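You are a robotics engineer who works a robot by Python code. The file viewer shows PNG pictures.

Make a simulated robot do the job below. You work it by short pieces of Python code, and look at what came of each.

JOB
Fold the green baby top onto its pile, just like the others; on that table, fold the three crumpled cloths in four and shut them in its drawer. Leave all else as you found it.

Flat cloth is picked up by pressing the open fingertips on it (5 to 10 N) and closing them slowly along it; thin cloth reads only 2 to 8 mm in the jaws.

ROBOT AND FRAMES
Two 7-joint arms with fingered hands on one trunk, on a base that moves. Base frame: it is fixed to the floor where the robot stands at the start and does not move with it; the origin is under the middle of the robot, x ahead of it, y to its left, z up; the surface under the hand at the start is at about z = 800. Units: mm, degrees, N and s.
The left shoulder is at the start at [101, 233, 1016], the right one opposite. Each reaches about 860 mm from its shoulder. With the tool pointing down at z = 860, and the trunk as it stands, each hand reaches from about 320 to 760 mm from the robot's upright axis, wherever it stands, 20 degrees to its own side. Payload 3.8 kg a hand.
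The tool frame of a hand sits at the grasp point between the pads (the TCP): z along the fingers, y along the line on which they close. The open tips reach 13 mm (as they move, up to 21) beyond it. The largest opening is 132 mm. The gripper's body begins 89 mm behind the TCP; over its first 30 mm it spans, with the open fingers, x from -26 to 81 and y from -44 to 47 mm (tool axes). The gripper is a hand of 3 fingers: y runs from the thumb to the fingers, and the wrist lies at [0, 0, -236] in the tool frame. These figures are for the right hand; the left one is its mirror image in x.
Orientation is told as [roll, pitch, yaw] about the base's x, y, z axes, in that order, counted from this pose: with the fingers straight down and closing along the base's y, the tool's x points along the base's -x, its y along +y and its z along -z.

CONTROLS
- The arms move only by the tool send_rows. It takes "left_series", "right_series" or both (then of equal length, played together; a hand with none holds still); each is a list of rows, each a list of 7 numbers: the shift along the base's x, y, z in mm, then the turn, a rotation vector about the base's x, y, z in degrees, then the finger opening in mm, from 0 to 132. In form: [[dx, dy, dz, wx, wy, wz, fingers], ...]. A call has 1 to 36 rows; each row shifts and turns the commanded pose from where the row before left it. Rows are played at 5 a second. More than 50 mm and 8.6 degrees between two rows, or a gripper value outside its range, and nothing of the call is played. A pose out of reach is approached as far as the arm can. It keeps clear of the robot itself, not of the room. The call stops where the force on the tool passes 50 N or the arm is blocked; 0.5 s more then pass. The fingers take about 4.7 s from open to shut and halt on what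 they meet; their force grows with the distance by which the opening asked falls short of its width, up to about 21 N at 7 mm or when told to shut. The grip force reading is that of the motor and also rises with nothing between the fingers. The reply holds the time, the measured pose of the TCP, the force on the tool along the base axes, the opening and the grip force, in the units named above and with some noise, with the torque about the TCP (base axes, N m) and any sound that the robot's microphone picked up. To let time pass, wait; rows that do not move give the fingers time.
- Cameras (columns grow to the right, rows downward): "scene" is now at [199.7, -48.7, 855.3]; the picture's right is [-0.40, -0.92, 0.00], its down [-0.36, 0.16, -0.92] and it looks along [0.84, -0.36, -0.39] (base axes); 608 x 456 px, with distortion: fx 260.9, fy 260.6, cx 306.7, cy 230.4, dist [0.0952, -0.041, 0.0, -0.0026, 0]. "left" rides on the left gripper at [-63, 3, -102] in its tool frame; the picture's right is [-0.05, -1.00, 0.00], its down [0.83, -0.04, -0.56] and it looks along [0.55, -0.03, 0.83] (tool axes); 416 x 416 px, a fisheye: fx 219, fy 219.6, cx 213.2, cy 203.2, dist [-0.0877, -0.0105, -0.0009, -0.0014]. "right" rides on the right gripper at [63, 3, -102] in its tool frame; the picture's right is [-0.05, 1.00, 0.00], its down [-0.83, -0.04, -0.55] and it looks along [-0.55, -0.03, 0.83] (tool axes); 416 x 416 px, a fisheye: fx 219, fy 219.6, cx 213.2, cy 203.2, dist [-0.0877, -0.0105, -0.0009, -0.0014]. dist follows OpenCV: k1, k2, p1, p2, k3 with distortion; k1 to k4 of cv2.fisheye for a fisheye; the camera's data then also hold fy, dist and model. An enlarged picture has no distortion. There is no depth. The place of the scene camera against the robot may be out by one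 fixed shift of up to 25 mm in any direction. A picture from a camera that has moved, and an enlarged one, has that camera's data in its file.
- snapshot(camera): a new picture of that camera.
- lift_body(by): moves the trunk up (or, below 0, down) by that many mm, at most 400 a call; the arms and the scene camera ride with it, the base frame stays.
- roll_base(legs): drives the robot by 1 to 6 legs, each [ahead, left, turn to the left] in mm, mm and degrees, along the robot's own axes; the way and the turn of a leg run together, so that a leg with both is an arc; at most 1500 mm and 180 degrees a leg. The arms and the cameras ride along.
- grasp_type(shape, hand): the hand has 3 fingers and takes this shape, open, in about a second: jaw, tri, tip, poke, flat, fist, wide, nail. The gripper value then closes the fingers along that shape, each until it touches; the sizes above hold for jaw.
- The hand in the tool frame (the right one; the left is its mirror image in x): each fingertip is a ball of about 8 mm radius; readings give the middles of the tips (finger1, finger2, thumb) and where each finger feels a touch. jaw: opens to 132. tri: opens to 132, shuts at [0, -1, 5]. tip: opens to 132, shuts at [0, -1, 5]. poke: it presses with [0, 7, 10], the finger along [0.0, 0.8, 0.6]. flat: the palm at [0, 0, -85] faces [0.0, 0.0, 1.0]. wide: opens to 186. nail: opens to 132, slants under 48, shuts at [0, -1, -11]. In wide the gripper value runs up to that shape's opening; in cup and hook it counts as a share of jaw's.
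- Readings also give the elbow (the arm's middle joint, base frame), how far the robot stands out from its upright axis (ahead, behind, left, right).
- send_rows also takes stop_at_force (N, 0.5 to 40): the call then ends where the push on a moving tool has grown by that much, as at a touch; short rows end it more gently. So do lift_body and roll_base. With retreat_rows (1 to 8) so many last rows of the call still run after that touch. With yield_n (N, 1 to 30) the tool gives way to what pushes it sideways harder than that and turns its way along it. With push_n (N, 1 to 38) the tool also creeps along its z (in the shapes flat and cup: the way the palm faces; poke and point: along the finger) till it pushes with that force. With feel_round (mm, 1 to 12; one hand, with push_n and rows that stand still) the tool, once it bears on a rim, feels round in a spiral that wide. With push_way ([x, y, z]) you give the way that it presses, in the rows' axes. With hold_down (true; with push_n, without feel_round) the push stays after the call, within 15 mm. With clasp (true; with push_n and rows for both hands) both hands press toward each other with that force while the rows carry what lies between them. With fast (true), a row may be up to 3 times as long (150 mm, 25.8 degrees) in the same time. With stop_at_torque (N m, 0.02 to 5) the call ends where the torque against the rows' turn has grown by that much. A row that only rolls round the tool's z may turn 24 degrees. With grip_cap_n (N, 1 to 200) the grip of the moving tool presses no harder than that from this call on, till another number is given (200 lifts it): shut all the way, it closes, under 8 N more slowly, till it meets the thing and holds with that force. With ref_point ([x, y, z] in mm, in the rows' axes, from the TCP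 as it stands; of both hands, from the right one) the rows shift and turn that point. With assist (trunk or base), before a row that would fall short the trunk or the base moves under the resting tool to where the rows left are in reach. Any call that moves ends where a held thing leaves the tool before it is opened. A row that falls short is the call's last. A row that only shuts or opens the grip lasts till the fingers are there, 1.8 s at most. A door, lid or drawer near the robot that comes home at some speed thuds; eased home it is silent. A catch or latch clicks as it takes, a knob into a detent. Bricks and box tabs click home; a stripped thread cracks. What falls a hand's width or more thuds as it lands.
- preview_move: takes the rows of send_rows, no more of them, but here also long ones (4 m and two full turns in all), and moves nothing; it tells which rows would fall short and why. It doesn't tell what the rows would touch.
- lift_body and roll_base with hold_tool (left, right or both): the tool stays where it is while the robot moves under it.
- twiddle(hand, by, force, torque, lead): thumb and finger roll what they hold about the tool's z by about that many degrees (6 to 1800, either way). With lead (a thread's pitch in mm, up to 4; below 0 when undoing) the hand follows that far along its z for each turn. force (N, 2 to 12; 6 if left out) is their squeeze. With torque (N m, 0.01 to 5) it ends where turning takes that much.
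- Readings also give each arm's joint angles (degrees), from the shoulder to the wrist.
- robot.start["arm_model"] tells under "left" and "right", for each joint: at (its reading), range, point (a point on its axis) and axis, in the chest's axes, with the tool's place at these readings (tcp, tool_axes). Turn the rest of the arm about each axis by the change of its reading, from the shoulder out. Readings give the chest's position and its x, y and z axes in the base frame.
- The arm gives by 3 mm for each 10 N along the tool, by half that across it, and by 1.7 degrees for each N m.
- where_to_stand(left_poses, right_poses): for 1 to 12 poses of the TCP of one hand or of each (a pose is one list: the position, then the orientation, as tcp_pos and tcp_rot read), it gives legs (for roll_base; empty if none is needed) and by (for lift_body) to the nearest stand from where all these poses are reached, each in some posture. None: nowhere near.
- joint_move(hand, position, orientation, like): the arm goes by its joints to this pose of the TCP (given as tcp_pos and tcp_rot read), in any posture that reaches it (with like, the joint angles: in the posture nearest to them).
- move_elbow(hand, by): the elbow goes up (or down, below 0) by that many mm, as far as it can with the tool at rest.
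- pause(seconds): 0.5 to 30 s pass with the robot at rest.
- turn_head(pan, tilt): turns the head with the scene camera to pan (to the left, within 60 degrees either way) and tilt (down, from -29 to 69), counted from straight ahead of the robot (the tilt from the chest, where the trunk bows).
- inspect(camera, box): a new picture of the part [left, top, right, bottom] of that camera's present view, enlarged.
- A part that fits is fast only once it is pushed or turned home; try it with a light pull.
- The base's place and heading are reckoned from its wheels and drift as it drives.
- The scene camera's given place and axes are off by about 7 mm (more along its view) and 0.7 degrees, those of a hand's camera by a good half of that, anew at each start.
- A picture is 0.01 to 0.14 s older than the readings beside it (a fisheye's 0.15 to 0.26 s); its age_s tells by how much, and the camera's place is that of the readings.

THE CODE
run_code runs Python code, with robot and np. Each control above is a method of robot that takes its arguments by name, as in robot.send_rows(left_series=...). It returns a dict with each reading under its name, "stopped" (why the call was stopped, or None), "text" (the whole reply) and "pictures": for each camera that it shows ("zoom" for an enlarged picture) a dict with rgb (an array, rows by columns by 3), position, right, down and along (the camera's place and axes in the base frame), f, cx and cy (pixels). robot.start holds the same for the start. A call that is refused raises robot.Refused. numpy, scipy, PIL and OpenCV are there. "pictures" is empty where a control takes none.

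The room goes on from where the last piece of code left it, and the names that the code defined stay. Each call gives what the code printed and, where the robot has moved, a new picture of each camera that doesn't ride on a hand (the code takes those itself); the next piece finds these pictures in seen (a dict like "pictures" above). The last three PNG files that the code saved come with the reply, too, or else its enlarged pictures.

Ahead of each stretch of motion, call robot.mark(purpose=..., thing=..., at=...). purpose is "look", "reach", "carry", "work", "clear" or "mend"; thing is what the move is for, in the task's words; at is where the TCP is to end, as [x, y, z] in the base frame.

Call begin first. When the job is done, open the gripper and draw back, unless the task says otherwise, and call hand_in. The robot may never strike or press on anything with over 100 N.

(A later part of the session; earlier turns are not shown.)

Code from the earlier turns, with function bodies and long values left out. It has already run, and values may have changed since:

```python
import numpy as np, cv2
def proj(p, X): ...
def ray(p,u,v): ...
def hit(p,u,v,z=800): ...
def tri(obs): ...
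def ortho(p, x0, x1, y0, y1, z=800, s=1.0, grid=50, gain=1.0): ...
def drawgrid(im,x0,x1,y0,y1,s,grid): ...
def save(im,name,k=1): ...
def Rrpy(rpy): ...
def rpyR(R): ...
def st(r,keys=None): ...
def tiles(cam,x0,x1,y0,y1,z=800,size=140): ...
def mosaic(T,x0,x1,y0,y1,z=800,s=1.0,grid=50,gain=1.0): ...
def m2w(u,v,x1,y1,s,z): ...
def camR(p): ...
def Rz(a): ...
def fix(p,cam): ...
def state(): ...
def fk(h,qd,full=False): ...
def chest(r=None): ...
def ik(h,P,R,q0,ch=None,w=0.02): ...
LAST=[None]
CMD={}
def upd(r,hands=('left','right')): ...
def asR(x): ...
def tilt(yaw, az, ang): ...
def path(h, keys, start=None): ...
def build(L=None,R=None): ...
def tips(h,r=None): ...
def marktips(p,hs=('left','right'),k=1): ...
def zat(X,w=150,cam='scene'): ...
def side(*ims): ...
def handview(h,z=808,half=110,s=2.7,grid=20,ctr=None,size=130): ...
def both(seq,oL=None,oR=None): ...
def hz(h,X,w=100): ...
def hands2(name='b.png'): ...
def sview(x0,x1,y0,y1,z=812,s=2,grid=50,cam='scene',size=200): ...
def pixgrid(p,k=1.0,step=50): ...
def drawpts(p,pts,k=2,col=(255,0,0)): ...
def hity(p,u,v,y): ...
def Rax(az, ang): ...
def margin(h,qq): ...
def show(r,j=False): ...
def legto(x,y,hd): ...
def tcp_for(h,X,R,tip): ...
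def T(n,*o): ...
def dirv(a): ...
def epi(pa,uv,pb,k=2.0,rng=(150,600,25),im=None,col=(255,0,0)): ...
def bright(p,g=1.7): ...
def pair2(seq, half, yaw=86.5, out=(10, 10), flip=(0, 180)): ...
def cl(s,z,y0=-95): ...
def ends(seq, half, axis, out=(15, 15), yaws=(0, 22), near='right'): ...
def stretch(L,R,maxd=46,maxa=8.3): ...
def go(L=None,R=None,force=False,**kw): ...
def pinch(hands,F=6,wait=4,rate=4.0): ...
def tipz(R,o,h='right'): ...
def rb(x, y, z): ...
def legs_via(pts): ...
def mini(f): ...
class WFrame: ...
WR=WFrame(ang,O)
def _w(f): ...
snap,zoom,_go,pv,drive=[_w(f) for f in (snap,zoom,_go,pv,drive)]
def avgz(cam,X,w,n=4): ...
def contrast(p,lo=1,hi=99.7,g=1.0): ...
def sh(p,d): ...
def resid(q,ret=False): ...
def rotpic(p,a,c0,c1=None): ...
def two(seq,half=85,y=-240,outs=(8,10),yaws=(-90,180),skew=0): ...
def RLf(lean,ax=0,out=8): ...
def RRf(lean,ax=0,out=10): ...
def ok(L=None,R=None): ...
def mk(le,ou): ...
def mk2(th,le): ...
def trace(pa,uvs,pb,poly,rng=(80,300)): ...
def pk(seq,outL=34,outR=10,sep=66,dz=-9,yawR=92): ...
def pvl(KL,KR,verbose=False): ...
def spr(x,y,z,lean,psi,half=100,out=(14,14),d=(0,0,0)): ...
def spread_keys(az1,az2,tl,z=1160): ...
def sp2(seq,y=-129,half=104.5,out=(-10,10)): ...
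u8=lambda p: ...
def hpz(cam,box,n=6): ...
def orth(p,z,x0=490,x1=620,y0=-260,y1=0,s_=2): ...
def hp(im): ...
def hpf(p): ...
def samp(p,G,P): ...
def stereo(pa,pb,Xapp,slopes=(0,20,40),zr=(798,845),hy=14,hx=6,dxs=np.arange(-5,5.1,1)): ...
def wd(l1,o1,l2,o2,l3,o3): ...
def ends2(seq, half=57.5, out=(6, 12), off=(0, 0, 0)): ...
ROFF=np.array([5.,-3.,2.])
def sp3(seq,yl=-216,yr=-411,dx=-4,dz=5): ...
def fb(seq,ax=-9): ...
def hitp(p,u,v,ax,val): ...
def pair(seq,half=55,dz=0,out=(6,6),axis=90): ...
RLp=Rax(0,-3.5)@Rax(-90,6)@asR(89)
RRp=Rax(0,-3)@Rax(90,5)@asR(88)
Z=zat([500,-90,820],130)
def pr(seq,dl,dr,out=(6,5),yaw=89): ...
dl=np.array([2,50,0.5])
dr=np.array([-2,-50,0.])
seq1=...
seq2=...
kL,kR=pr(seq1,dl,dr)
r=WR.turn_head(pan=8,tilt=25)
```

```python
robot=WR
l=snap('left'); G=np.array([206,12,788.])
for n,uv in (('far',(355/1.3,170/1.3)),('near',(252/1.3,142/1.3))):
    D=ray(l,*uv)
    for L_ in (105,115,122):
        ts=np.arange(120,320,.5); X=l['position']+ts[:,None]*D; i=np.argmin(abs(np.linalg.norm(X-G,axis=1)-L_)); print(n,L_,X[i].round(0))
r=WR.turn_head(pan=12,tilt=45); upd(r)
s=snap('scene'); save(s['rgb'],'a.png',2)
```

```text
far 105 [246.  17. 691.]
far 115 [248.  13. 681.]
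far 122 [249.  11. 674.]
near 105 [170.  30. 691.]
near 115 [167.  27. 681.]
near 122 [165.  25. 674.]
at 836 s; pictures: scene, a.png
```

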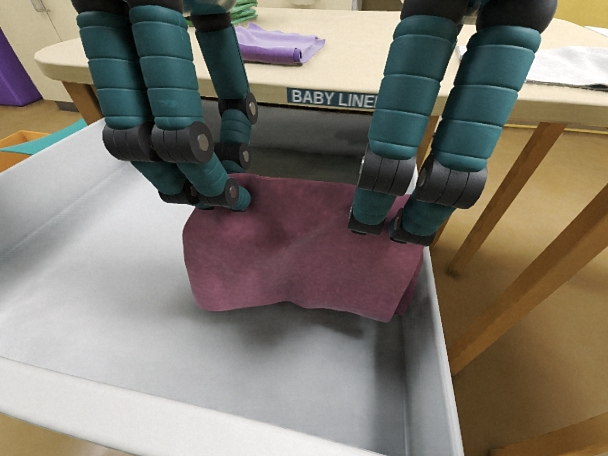

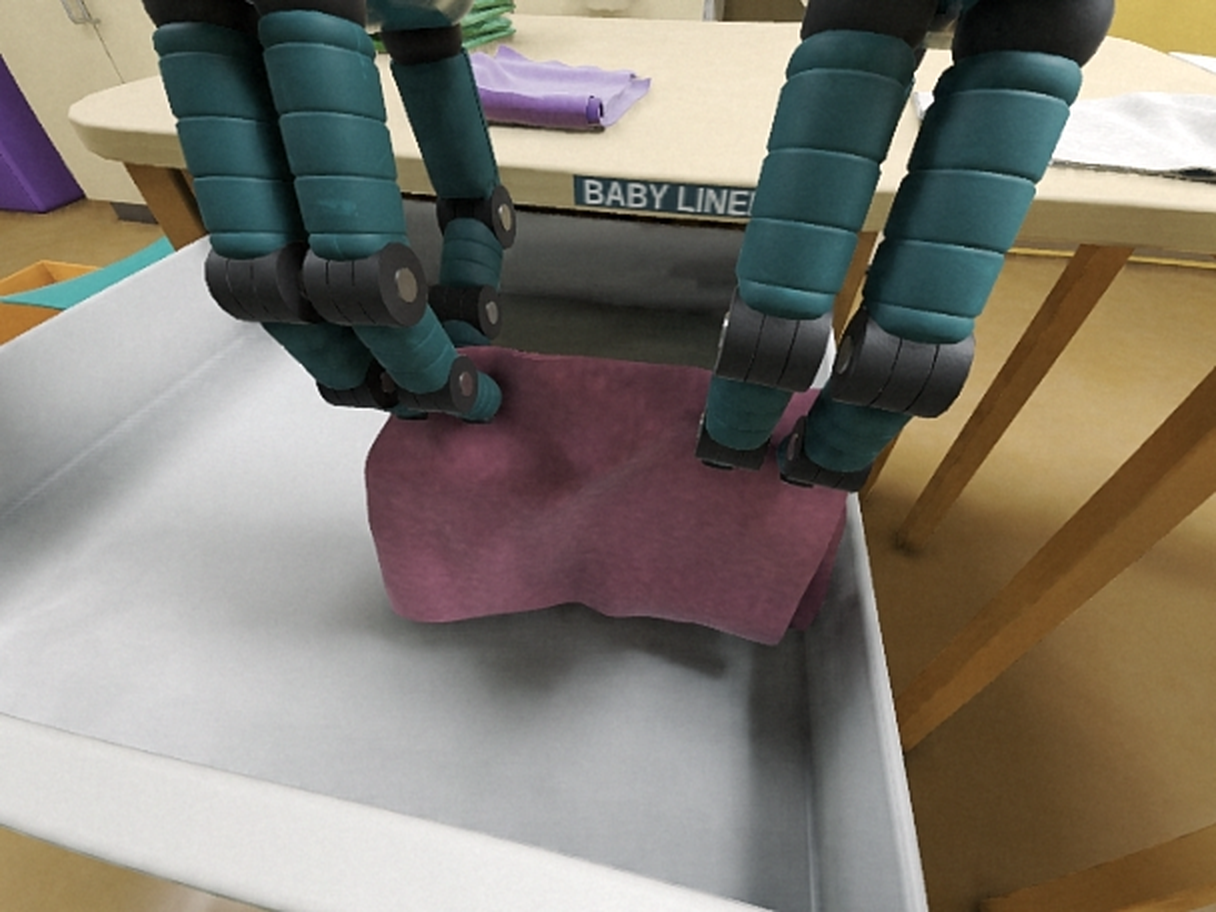

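```python
robot=WR
dl=np.array([2,48.5,0.5]); dr=np.array([-2,-48.5,0.])
kL,kR=pr([(4,[192,-32,790],-32,0),(1,[192,-32,790],-32,0)],dl,dr); r=go(kL,kR); show(r,True)
l=snap('left'); save(pixgrid(l,2.4),'a.png'); hands2()
```

```text
L pos [195.5, 16.8, 791.1] rot [32.0, 6.0, 92.0] F [-1.2, -0.1, -0.5] open 4.4 grip 9.6 
R pos [190.2, -80.5, 790.2] rot [32.0, -4.0, 87.0] F [-0.4, 0.8, -0.4] open 8.7 grip 21.2 
   ['stops so far: 1']
L pos [195.5, 16.8, 791.1] rot [32.0, 6.0, 92.0] F [-1.2, -0.1, -0.5] open 4.4 grip 9.6 q [83, 52, -62, 114, -75, 93, 79]
R pos [190.2, -80.5, 790.2] rot [32.0, -4.0, 87.0] F [-0.4, 0.8, -0.4] open 8.7 grip 21.2 q [110, 42, -92, 106, 120, -70, -100]
   ['stops so far: 1']
at 838 s; pictures: scene, a.png, b.png
```

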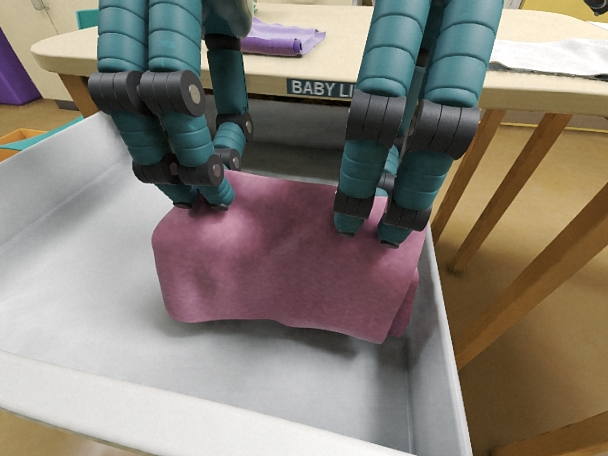

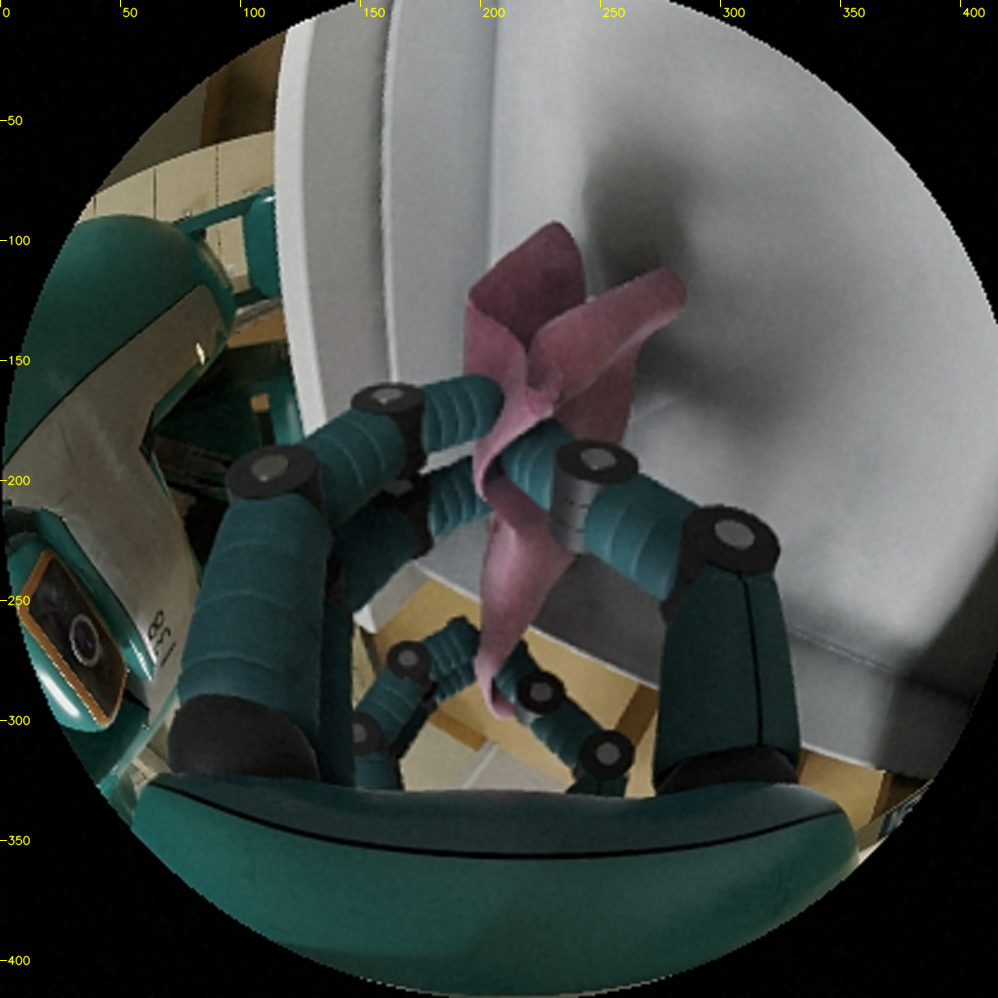

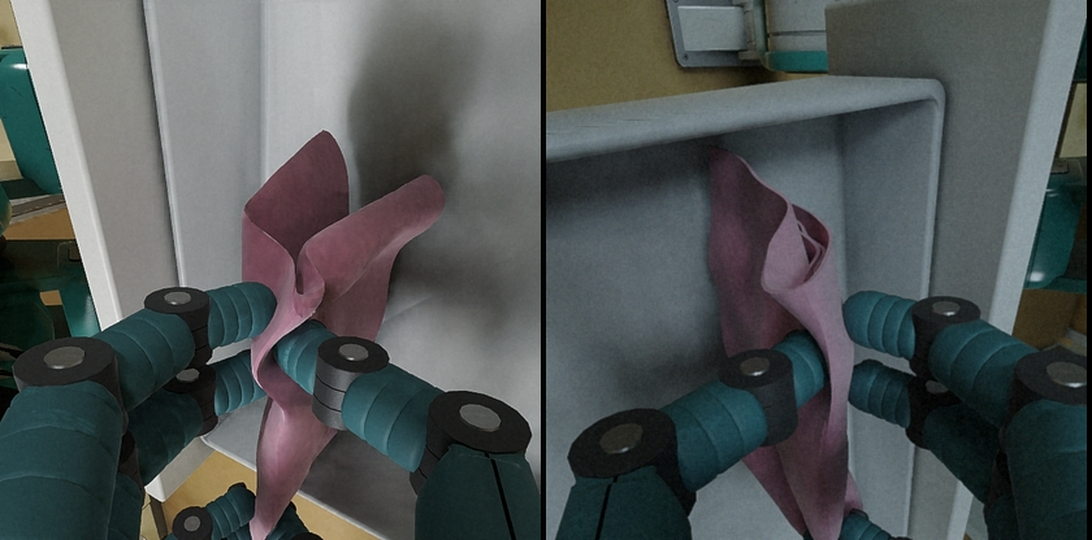

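```python
robot=WR
G=np.array([193,17,787.])
for n,uv in (('far',(280,116)),('near',(233,96))):
    D=ray(l,*uv)
    for L_ in (110,120):
        ts=np.arange(140,320,.5); X=l['position']+ts[:,None]*D; i=np.argmin(abs(np.linalg.norm(X-G,axis=1)-L_)); print(n,L_,X[i].round(0))
s=snap('scene'); T('near corner',(s,180,321),(l,233,94))
r0=snap('right'); print(hit(r0,(712-546)/1.3,148/1.3,675).round(0))
```

```text
far 110 [200.  38. 679.]
far 120 [197.  35. 668.]
near 110 [155.  50. 689.]
near 120 [150.  48. 680.]
near corner [156.1  49.2 687.6] [3.3, 3.3]
[ 207. -114.  675.]
at 838 s; pictures: none, as the robot has not moved
```

```python
robot=WR
seq2=[(3,[215,-32,771],-32,0),(3,[252,-32,752],-31,0),(3,[288,-32,728],-24,0),(3,[318,-32,704],-12,0),(3,[340,-32,690],1,0),(1,[340,-32,690],1,0)]
kL,kR=pr(seq2,dl,dr); r=go(kL,kR); show(r,True)
s=snap('scene'); save(s['rgb'],'a.png',2); hands2()
```

```text
L pos [341.0, 16.3, 690.7] rot [-1.0, 6.0, 89.0] F [-0.8, -0.4, -0.5] open 4.4 grip 9.6 
R pos [337.8, -80.4, 689.7] rot [-1.0, -5.0, 89.0] F [-0.1, 1.1, -0.1] open 7.2 grip 21.3 
   ['stops so far: 1']
L pos [341.0, 16.3, 690.7] rot [-1.0, 6.0, 89.0] F [-0.8, -0.4, -0.5] open 4.4 grip 9.6 q [82, 50, -68, 105, -111, 78, 72]
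R pos [337.8, -80.4, 689.7] rot [-1.0, -5.0, 89.0] F [-0.1, 1.1, -0.1] open 7.2 grip 21.3 q [112, 37, -104, 98, 85, -55, -92]
   ['stops so far: 1']
at 842 s; pictures: scene, a.png, b.png
```

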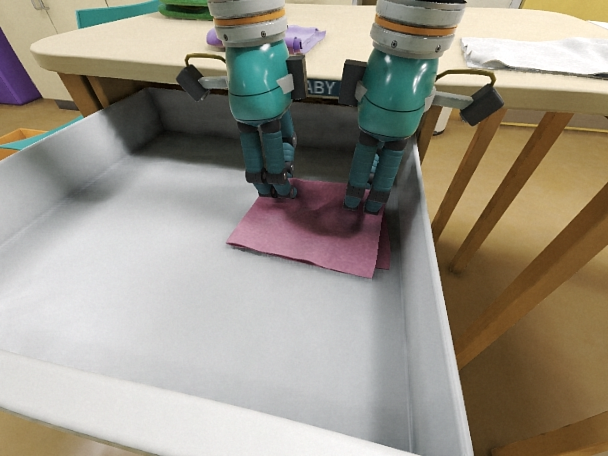

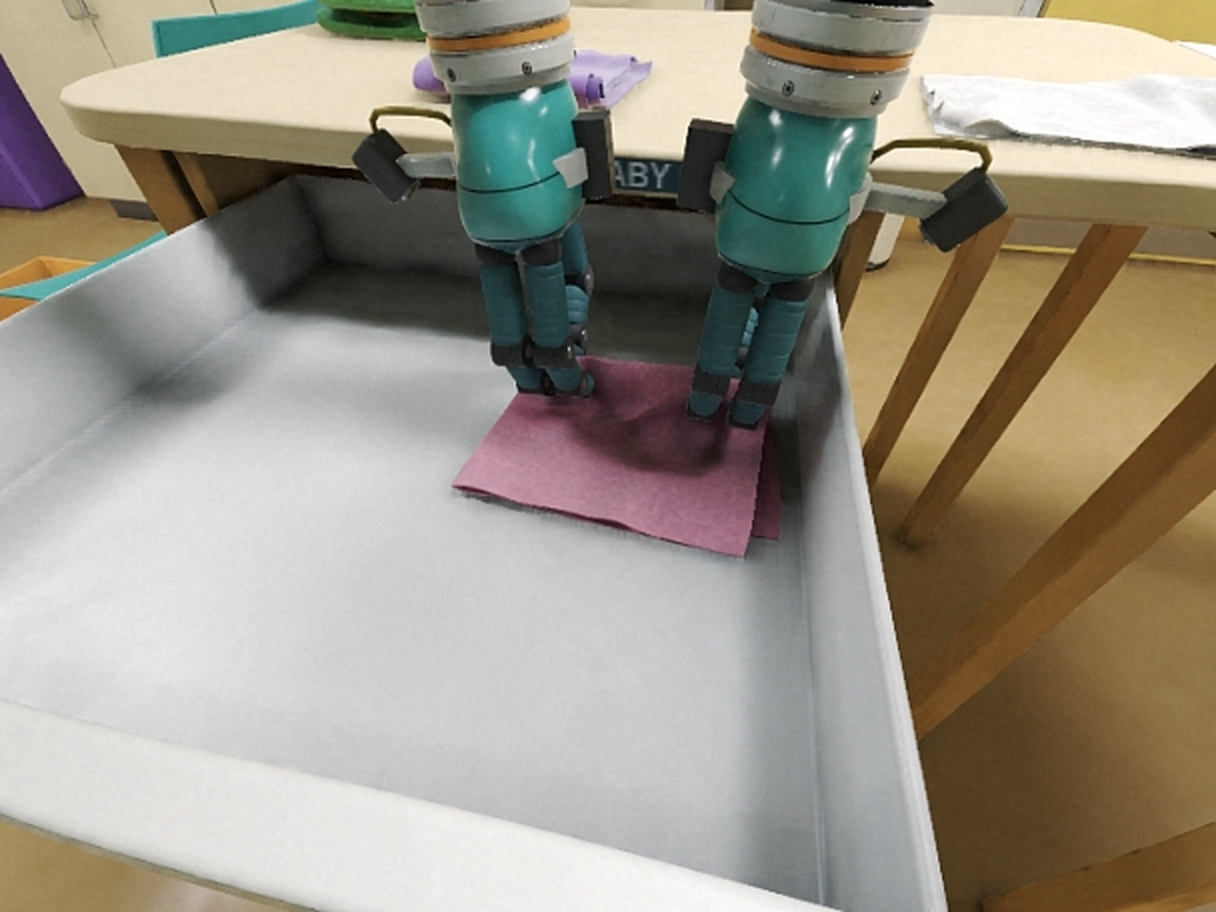

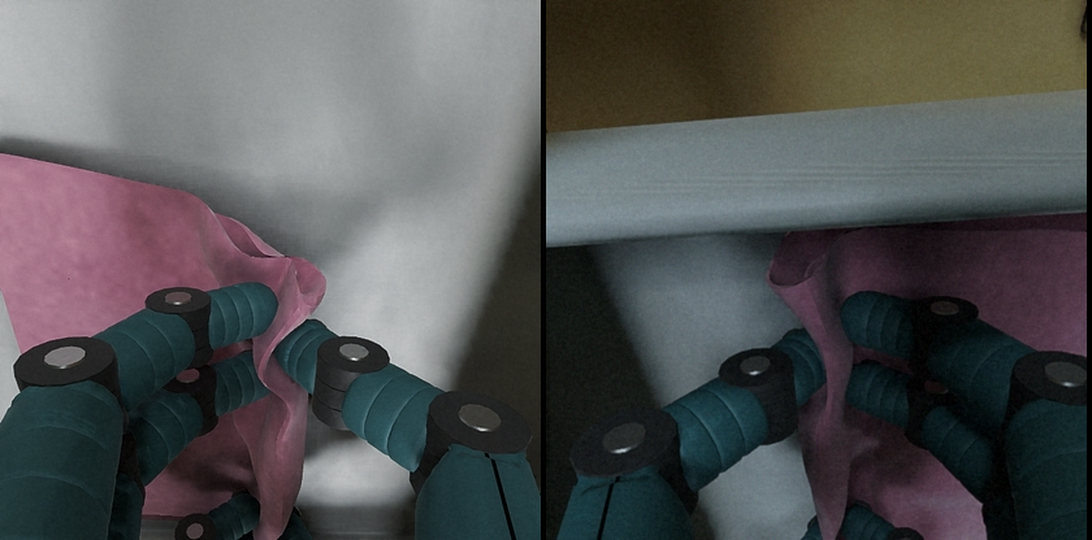

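```python
robot=WR
WR.mark('clear','pink cloth',[320,-32,830])
seq3=[(4,[341,-32,688],4,24),(4,[376,-32,699],24,26),(3,[350,-32,755],25,28),(3,[315,-30,835],18,28)]
kL,kR=pr(seq3,dl,dr); r=go(kL,kR); show(r,True)
s=snap('scene'); save(s['rgb'],'a.png',2); hands2()
save(sview(150,480,-180,150,z=668,s=2.6),'c.png')
```

```text
L pos [316.6, 18.5, 834.9] rot [-19.0, 6.0, 87.0] F [-0.5, 0.5, -1.1] open 27.9 grip 0.1 
R pos [312.5, -79.3, 834.3] rot [-18.0, -5.0, 91.0] F [0.3, 0.0, 0.2] open 29.1 grip 0.1 
   ['stops so far: 1']
L pos [316.6, 18.5, 834.9] rot [-19.0, 6.0, 87.0] F [-0.5, 0.5, -1.1] open 27.9 grip 0.1 q [90, 58, -61, 133, -116, 90, 90]
R pos [312.5, -79.3, 834.3] rot [-18.0, -5.0, 91.0] F [0.3, 0.0, 0.2] open 29.1 grip 0.1 q [128, 45, -99, 124, 74, -66, -69]
   ['stops so far: 1']
at 845 s; pictures: scene, a.png, b.png, c.png
```

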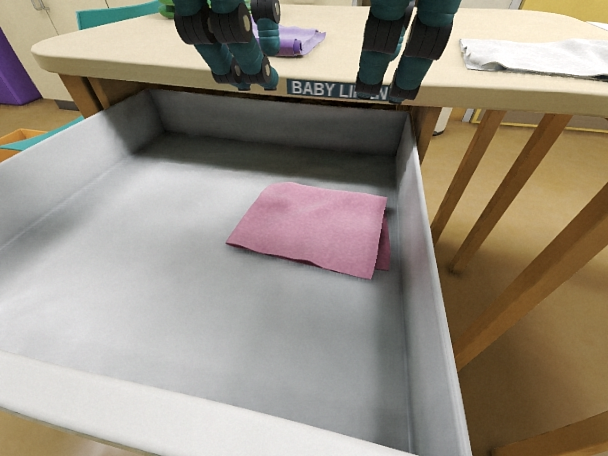

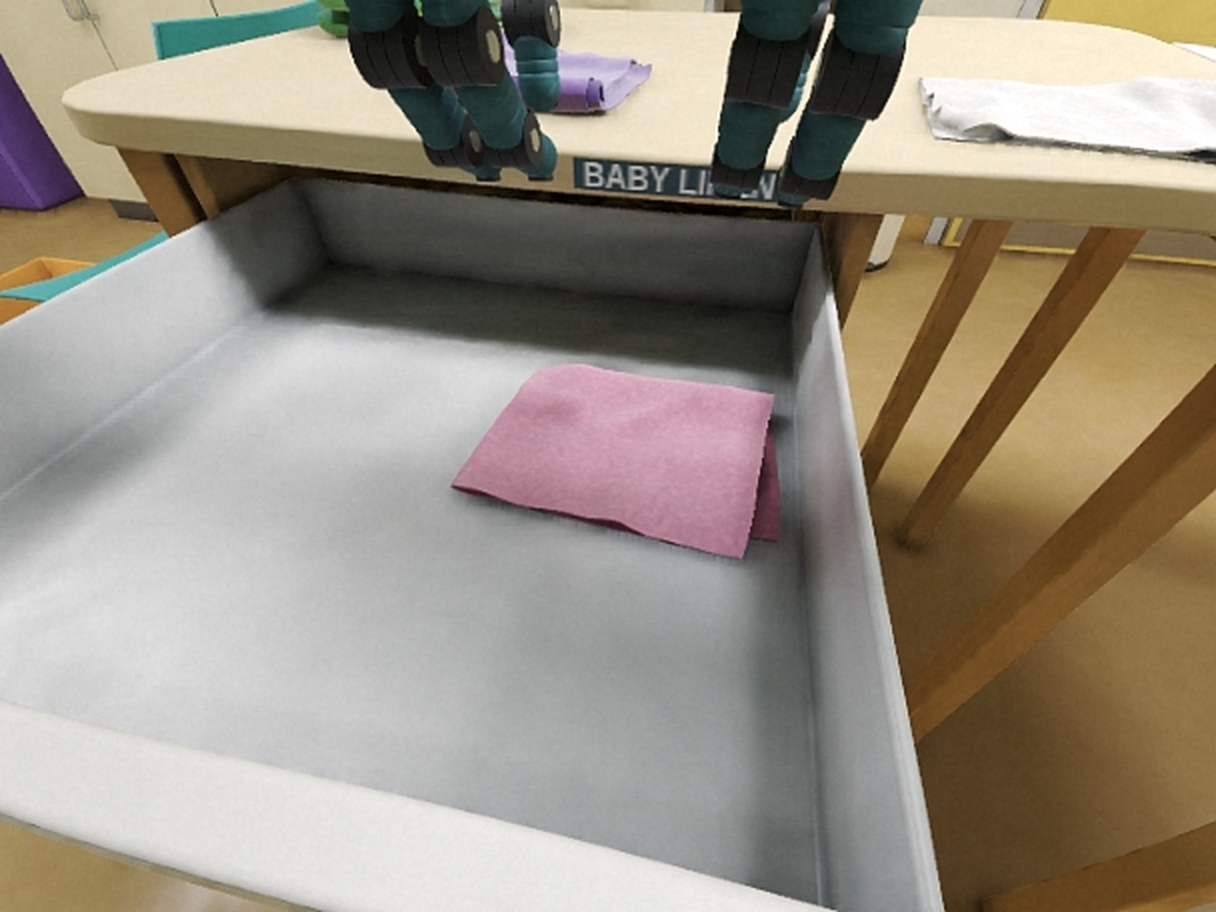

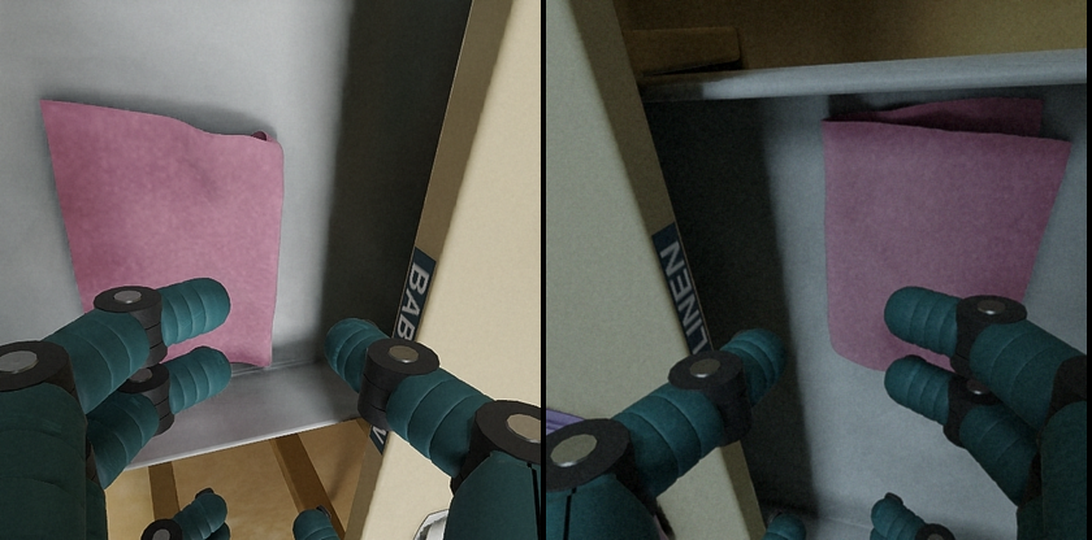

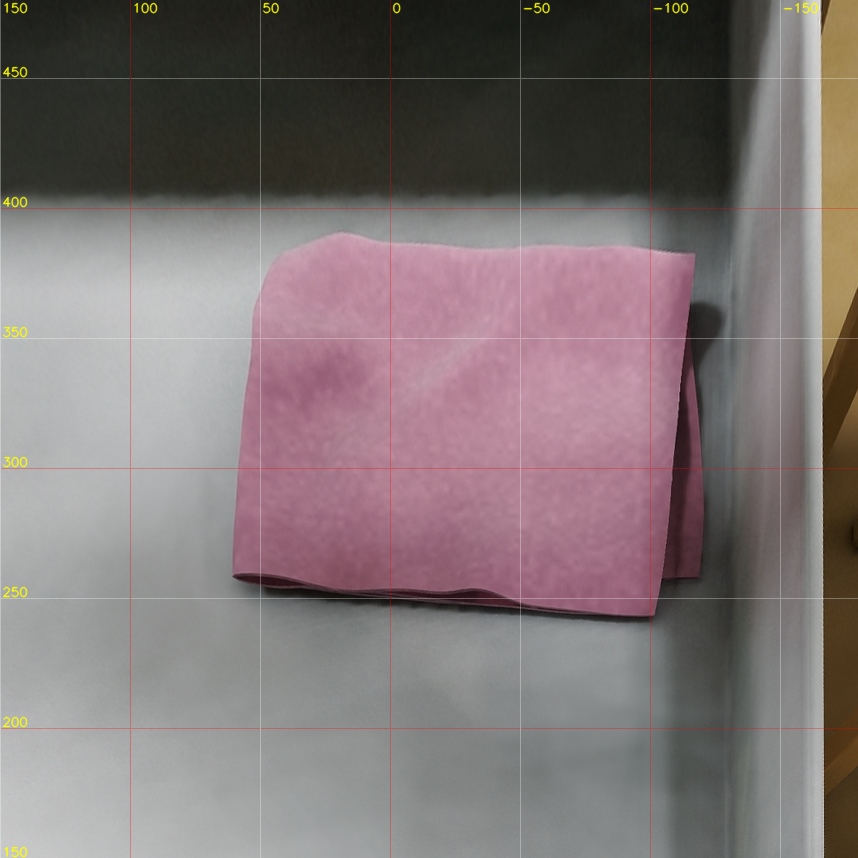

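```python
robot=WR
bx,by,bh=LAST[0]['robot x, y, heading']
def eg(seq,d=(0,0,0)):
    # seq: n, centre, axis, lean, opening, outs, half
    kL,kR=ends2([(n,np.array(C,float)+d,ax,ln,o,oo,hf) for n,C,ax,ln,o,oo,hf in seq],off=ROFF); return kL,kR
for xb in (-70,-35):
    d=np.array([bx-xb,by+315,0]); d2=np.array([bx+190,by+45,0])
    a=eg([(8,[516,-312,875],-7,0,46,(7,3),54),(3,[516,-312,811],-7,0,46,(7,3),54),(5,[516,-312,935],-7,0,0,(7,6),54),(12,[470,-312,930],90,0,0,(6,6),54)],d)
    b=eg([(5,[320,-38,800],90,-30,0,(6,6),54),(5,[215,-38,735],90,-25,0,(6,6),54),(5,[157,-38,690],90,6,0,(6,6),54),(5,[128,-38,699],90,24,24,(6,6),54)],d2)
    # lean sign in ends2: >0 fingers toward the thumb side (away from me at axis 90)
    b=eg([(5,[310,-38,790],90,30,0,(6,6),54),(5,[215,-38,735],90,24,0,(6,6),54),(5,[157,-38,690],90,-6,0,(6,6),54),(5,[128,-38,699],90,-24,24,(6,6),54)],d2)
    print(xb,pvl([k[1:] for k in a[0]+b[0]],[k[1:] for k in a[1]+b[1]]))
```

```text
-70 left hand would fall short: row 1, 2, 3, 4 (row 1: the arm would meet the other arm; short by 12.0 mm and 5.0 degrees; another posture of the arm reaches the last pose; with assist the robot looks for a place from which the rows are in reach)
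right hand would fall short: row 2 (row 2: the arm would meet the other arm; short by 54.0 mm and 1.0 degrees; another posture of the arm reaches the last pose; with assist the robot looks for a place from which the rows are in reach)
-35 every row is in reach
at 845 s; pictures: scene
```

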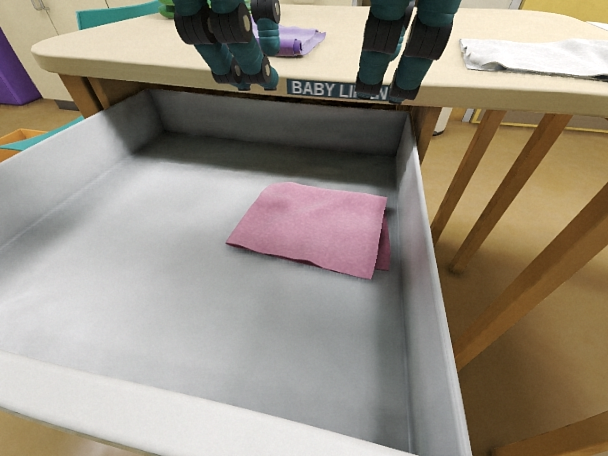

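```python
robot=WR
WR.mark('reach','grey cloth',[516,-312,812])
d=np.array([bx+30,by+315,0])
kL,kR=eg([(4,[345,-35,875],70,8,34,(8,6),54),(10,np.array([516,-312,872])+d,-7,0,46,(7,3),54)])
r=go(kL,kR)
r=WR.turn_head(pan=0,tilt=12); upd(r)
r=drive([legto(-105,-200,0),[72,-115,0]]); print(r['stopped'])
save(side(handview('left',z=806,half=150,s=2.4),np.clip(np.asarray(handview('right',z=806,half=150,s=2.4))*1.3,0,255).astype(np.uint8)),'a.png')
```

```text
L pos [482.3, -80.8, 872.2] rot [0.0, 7.0, -7.0] F [-0.8, 0.8, -0.8] open 44.3 grip 0.0 
R pos [369.3, -64.7, 870.5] rot [0.0, -2.0, -7.0] F [0.1, 0.3, 0.1] open 45.0 grip 0.0 
   ['stops so far: 1']
L pos [566.2, -315.7, 872.5] rot [0.0, 7.0, -7.0] F [-0.7, 0.6, -0.7] open 44.3 grip 0.1 
R pos [453.0, -299.3, 870.4] rot [0.0, -2.0, -7.0] F [0.0, 0.5, 0.3] open 45.0 grip 0.0 
   ['stops so far: 1']
base [-34.9, -310.5, -0.2] [700.0, 280.0, 300.0, 330.0]
None
at 853 s; pictures: scene, a.png
```

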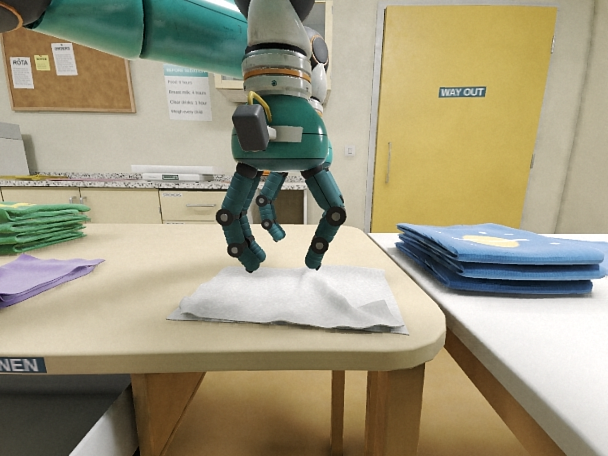

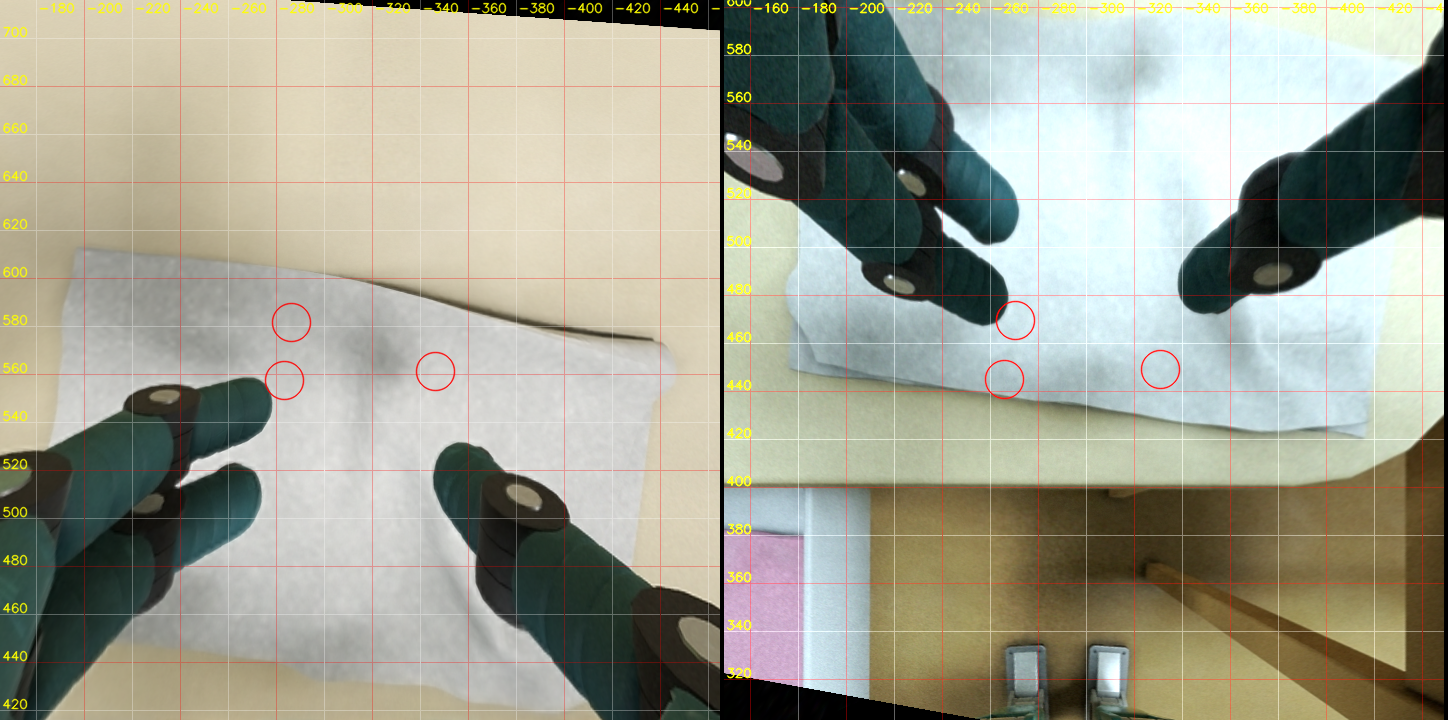

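```python
robot=WR
def Rend(axis,lean,out,h): return Rax(axis-90,lean)@Rax(axis+(180 if h=='left' else 0),out)@asR(axis)
RLp=Rend(-8,-1.2,6,'left'); RRp=Rend(-7,-0.4,3,'right')
r=go([(4,[568,-318,830],RLp,46),(2,[568,-318,819],RLp,46)],[(4,[459,-303,830],RRp,46),(2,[459,-303,819],RRp,46)]); t0=np.array([r['left_torque'],r['right_torque']])
WR.mark('work','grey cloth',[514,-311,812])
r=go([(7,None,None,None)],[(7,None,None,None)],push_n=11,push_way=[0,0,-1]); print(np.array([r['left_torque'],r['right_torque']])-t0)
save(side(handview('left',z=806,half=150,s=2.4),np.clip(np.asarray(handview('right',z=806,half=150,s=2.4))*1.3,0,255).astype(np.uint8)),'a.png')
```

```text
L pos [568.9, -319.0, 818.9] rot [1.0, 6.0, -8.0] F [-0.8, 0.8, -0.9] open 44.3 grip 0.0 
R pos [459.2, -302.7, 819.0] rot [0.0, -3.0, -7.0] F [-0.2, 0.3, 0.2] open 45.0 grip 0.0 
   ['stops so far: 1']
L pos [568.9, -318.8, 816.5] rot [1.0, 6.0, -8.0] F [-1.6, 2.1, 10.9] open 46.0 grip 0.1 
R pos [459.4, -301.5, 815.6] rot [1.0, -3.0, -7.0] F [0.5, -0.4, 12.6] open 44.5 grip 0.0 
   ['stops so far: 1']
[[-0.04 -0.08  0.01]
 [ 0.26  0.11 -0.01]]
at 857 s; pictures: scene, a.png
```

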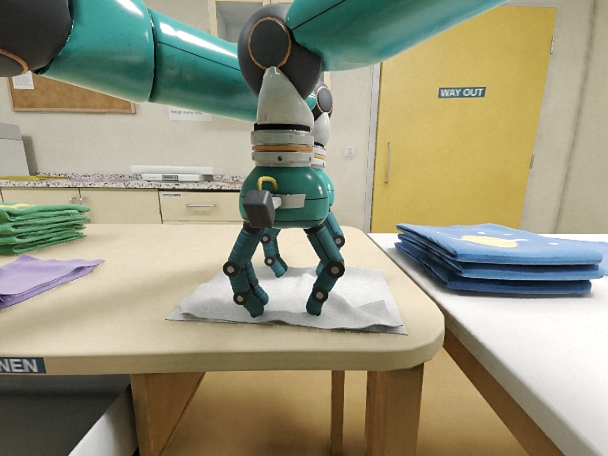

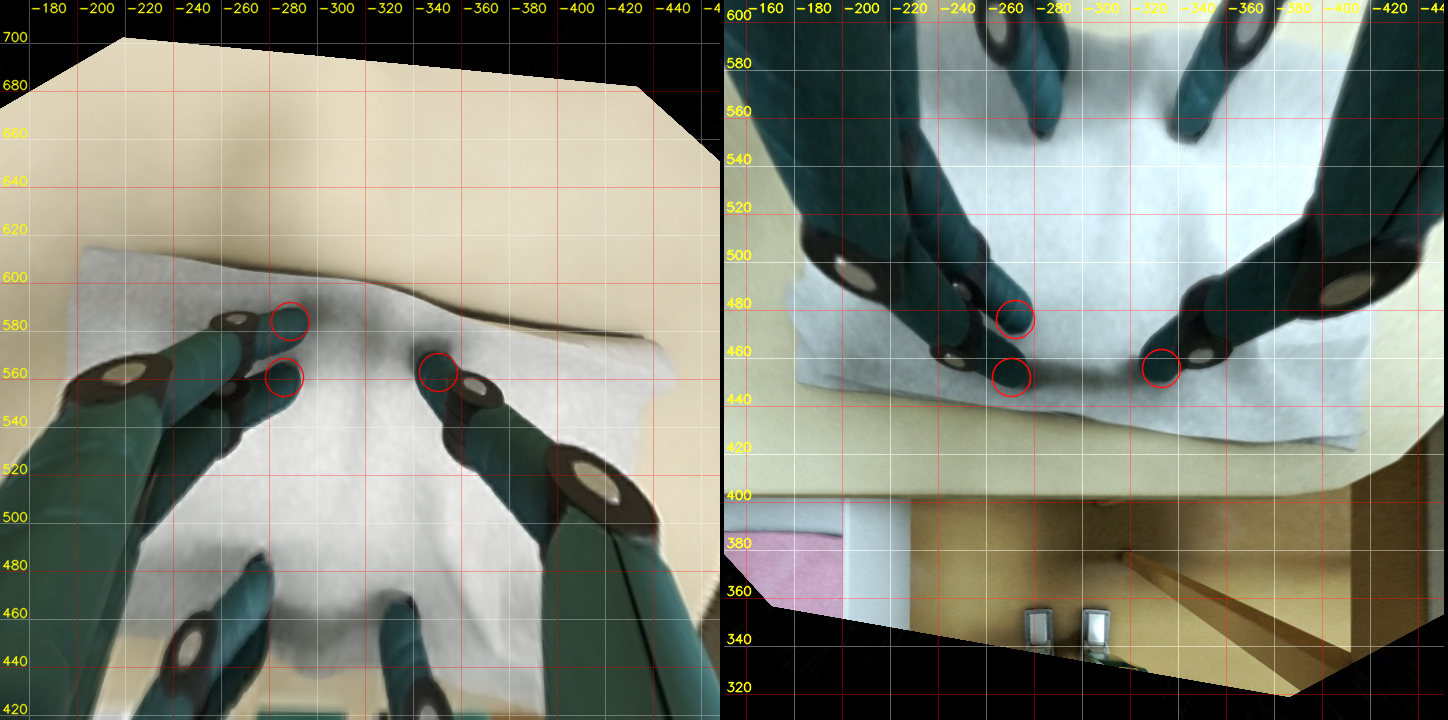

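```python
robot=WR
RRp=Rend(-7,-2.0,3,'right')
r=go([(4,None,None,None)],[(1,None,RRp,None),(3,None,None,None)],push_n=11,push_way=[0,0,-1]); dt=np.array([r['left_torque'],r['right_torque']])-t0; print(dt)
if abs(dt[1,0])<0.15 and abs(dt[0,0])<0.15:
    r=pinch(['left','right'],F=11,wait=1)
    hands2(); Z=zat([440,-303,812],110); save(Z['rgb'],'a.png',1.6)
```

```text
L pos [568.9, -318.6, 816.7] rot [1.0, 6.0, -8.0] F [-1.1, 2.3, 10.3] open 45.0 grip 0.2 
R pos [459.4, -302.1, 815.8] rot [2.0, -3.0, -7.0] F [-0.5, -0.8, 10.4] open 45.6 grip 0.1 
   ['stops so far: 1']
[[-0.08 -0.08  0.  ]
 [ 0.08  0.08  0.  ]]
L pos [569.2, -318.7, 813.9] rot [1.0, 6.0, -8.0] F [-2.1, 1.8, 11.1] open 9.9 grip 20.7 
R pos [460.0, -301.3, 813.0] rot [2.0, -3.0, -7.0] F [2.3, 1.8, 12.0] open 9.5 grip 20.3 
   ['stops so far: 1']
at 864 s; pictures: scene, b.png, a.png
```

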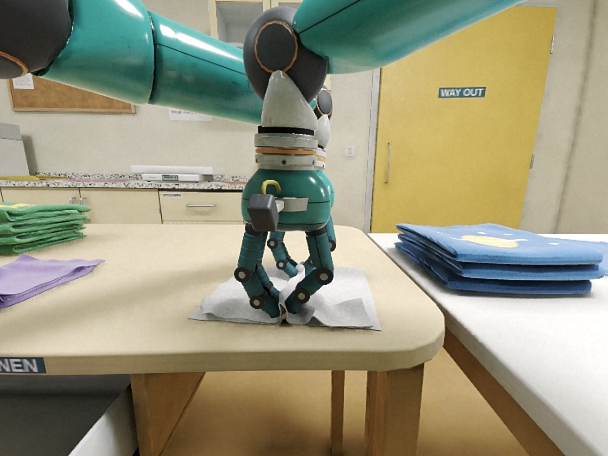

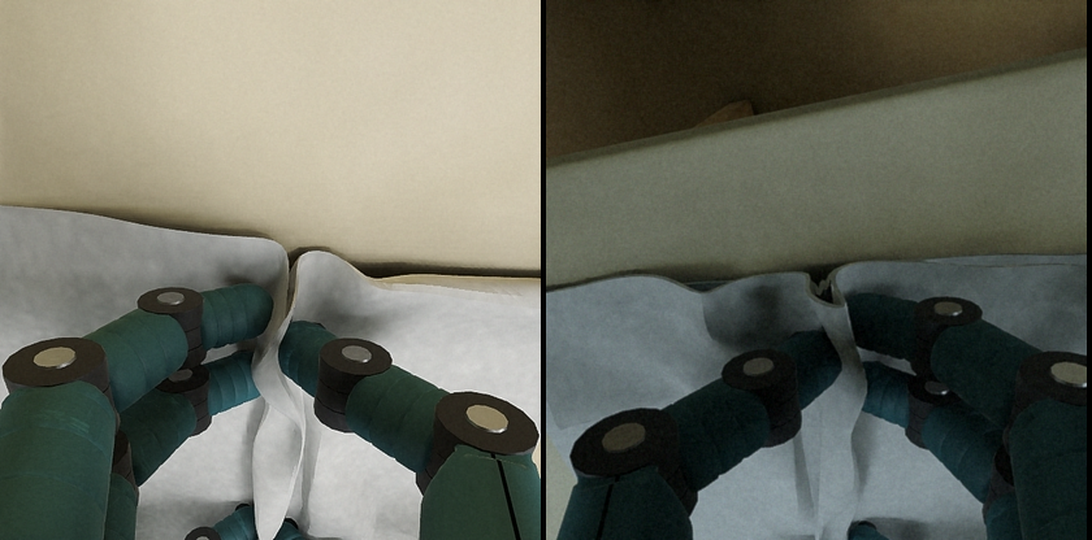

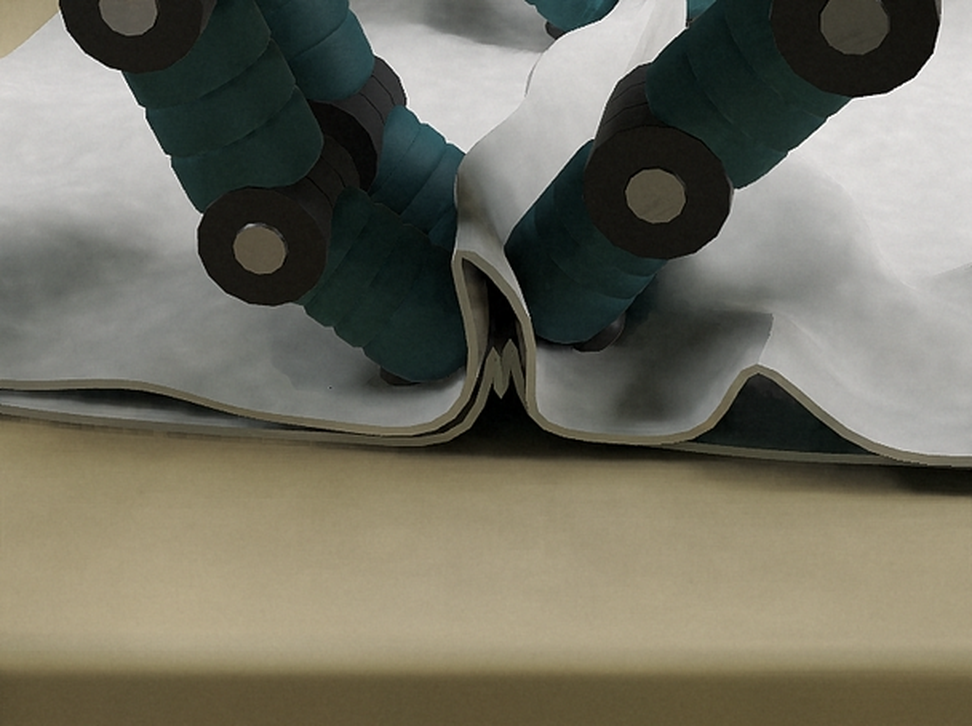

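```python
robot=WR
show(LAST[0]); PL,PR=CMD['left'][0].copy(),CMD['right'][0].copy(); print(PL,PR,np.linalg.norm(PL-PR))
WR.mark('work','grey cloth',[490,-310,935])
r=go([(3,PL+[0,0,22],None,0),(6,PL+[-1,0,118],Rend(-8,0,6,'left'),0),(1,None,None,0)],[(3,PR+[0,0,22],None,0),(6,PR+[0,0,118],Rend(-8,0,4,'right'),0),(1,None,None,0)]); show(r,True)
hands2(); Z=zat([450,-303,875],220); save(Z['rgb'],'a.png',1.6)
```

```text
L pos [569.2, -318.7, 813.9] rot [1.0, 6.0, -8.0] F [-2.1, 1.8, 11.1] open 9.9 grip 20.7 
R pos [460.0, -301.3, 813.0] rot [2.0, -3.0, -7.0] F [2.3, 1.8, 12.0] open 9.5 grip 20.3 
   ['stops so far: 1']
[ 569.2 -318.7  813.9] [ 460.  -301.3  813. ] 110.58123710648208
L pos [567.7, -318.9, 926.0] rot [0.0, 6.0, -8.0] F [-2.7, 1.1, -1.1] open 7.4 grip 21.7 
R pos [459.6, -303.2, 924.9] rot [-0.0, -4.0, -8.0] F [1.7, -0.1, 0.1] open 7.6 grip 21.1 
   ['stops so far: 1']
L pos [567.7, -318.9, 926.0] rot [0.0, 6.0, -8.0] F [-2.7, 1.1, -1.1] open 7.4 grip 21.7 q [119, 21, -66, 42, -90, 104, -51]
R pos [459.6, -303.2, 924.9] rot [-0.0, -4.0, -8.0] F [1.7, -0.1, 0.1] open 7.6 grip 21.1 q [133, 41, -92, 93, 107, -79, -5]
   ['stops so far: 1']
at 868 s; pictures: scene, b.png, a.png
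```

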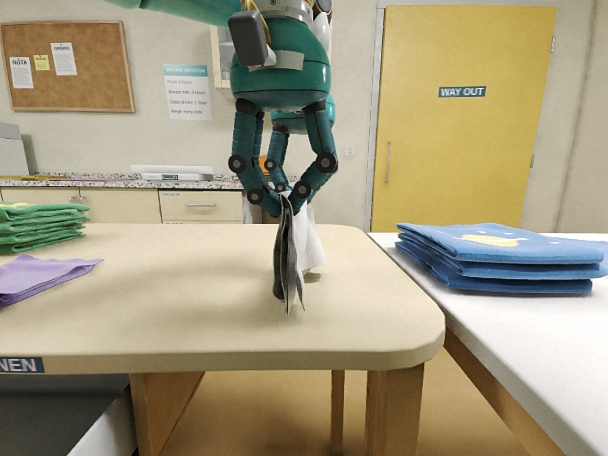

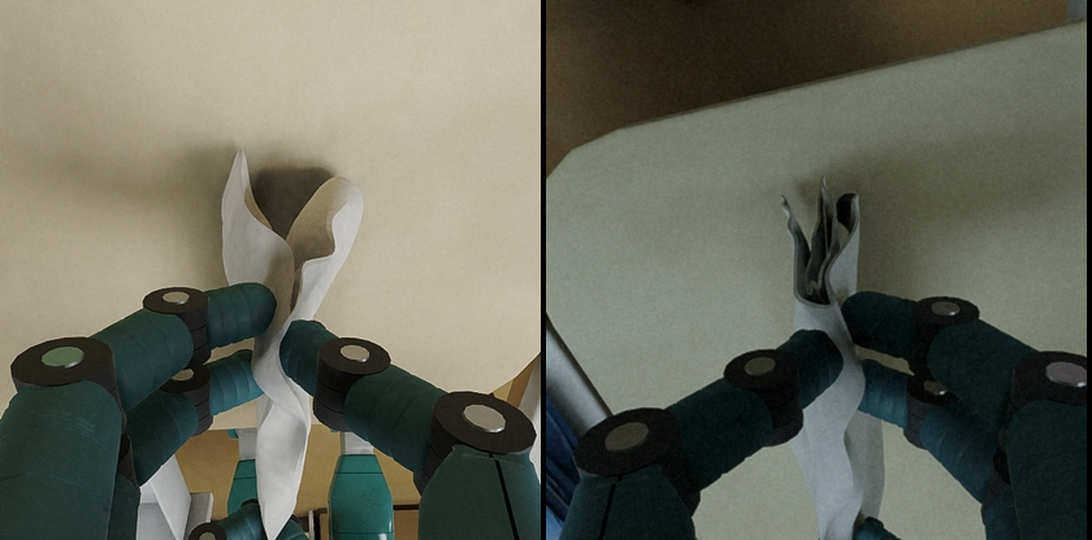

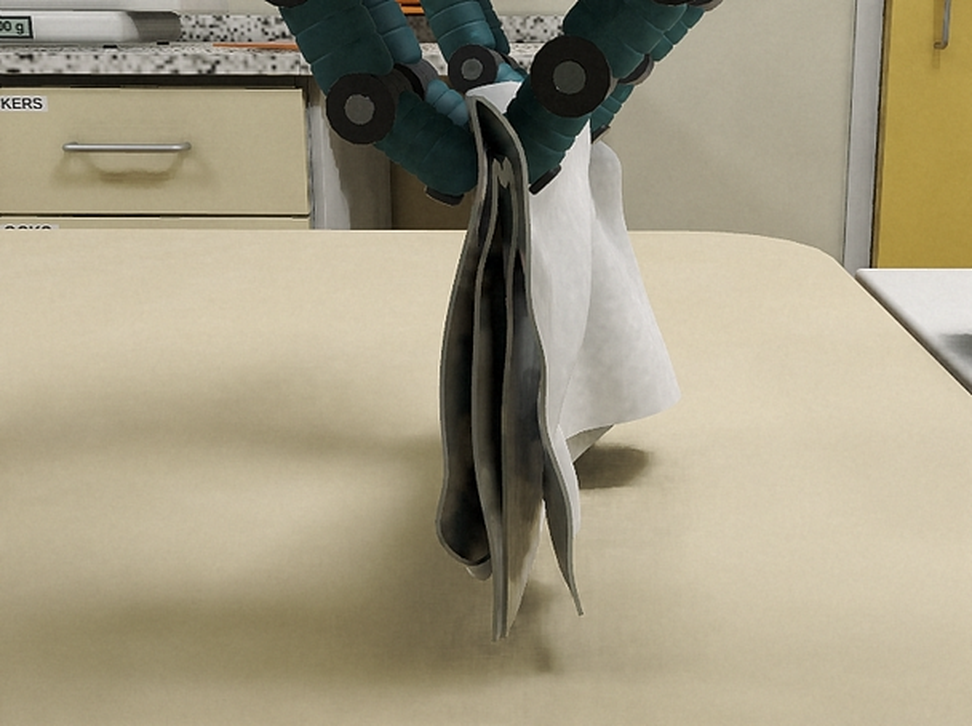

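```python
robot=WR
WR.mark('carry','grey cloth',[155,-35,690])
C0=(CMD['left'][0]+CMD['right'][0])/2
kL,kR=ends2([(6,[492,-310,935],41,0,0,(6,5),54),(6,[465,-310,935],90,0,0,(6,5),53.5)])
r=go(kL,kR); show(r,True)
Z=zat([465,-310,880],230); save(Z['rgb'],'c.png',1.5)
r=drive([[-125,70,0],[-30,198,0]]); print(r['stopped'])
r=WR.turn_head(pan=0,tilt=35); upd(r)
save(sview(80,480,-180,200,z=665,s=2.2),'a.png')
```

```text
L pos [465.0, -256.7, 934.3] rot [-1.0, 6.0, 90.0] F [-0.9, -2.4, -1.2] open 7.2 grip 21.1 
R pos [464.6, -363.0, 934.2] rot [0.0, -5.0, 90.0] F [-0.1, 3.0, -0.3] open 7.2 grip 20.8 
   ['stops so far: 1']
L pos [465.0, -256.7, 934.3] rot [-1.0, 6.0, 90.0] F [-0.9, -2.4, -1.2] open 7.2 grip 21.1 q [108, 50, -59, 99, -86, 96, 74]
R pos [464.6, -363.0, 934.2] rot [0.0, -5.0, 90.0] F [-0.1, 3.0, -0.3] open 7.2 grip 20.8 q [124, 53, -82, 98, 106, -82, -109]
   ['stops so far: 1']
L pos [310.4, 11.9, 934.3] rot [-0.0, 6.0, 90.0] F [-0.7, -2.6, -1.4] open 7.2 grip 20.5 
R pos [310.3, -94.1, 934.9] rot [0.0, -5.0, 90.0] F [-0.1, 2.8, 0.0] open 7.2 grip 21.0 
   ['stops so far: 1']
base [-193.5, -42.0, 0.0] [560.0, 280.0, 420.0, 410.0]
None
at 877 s; pictures: scene, c.png, a.png
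```

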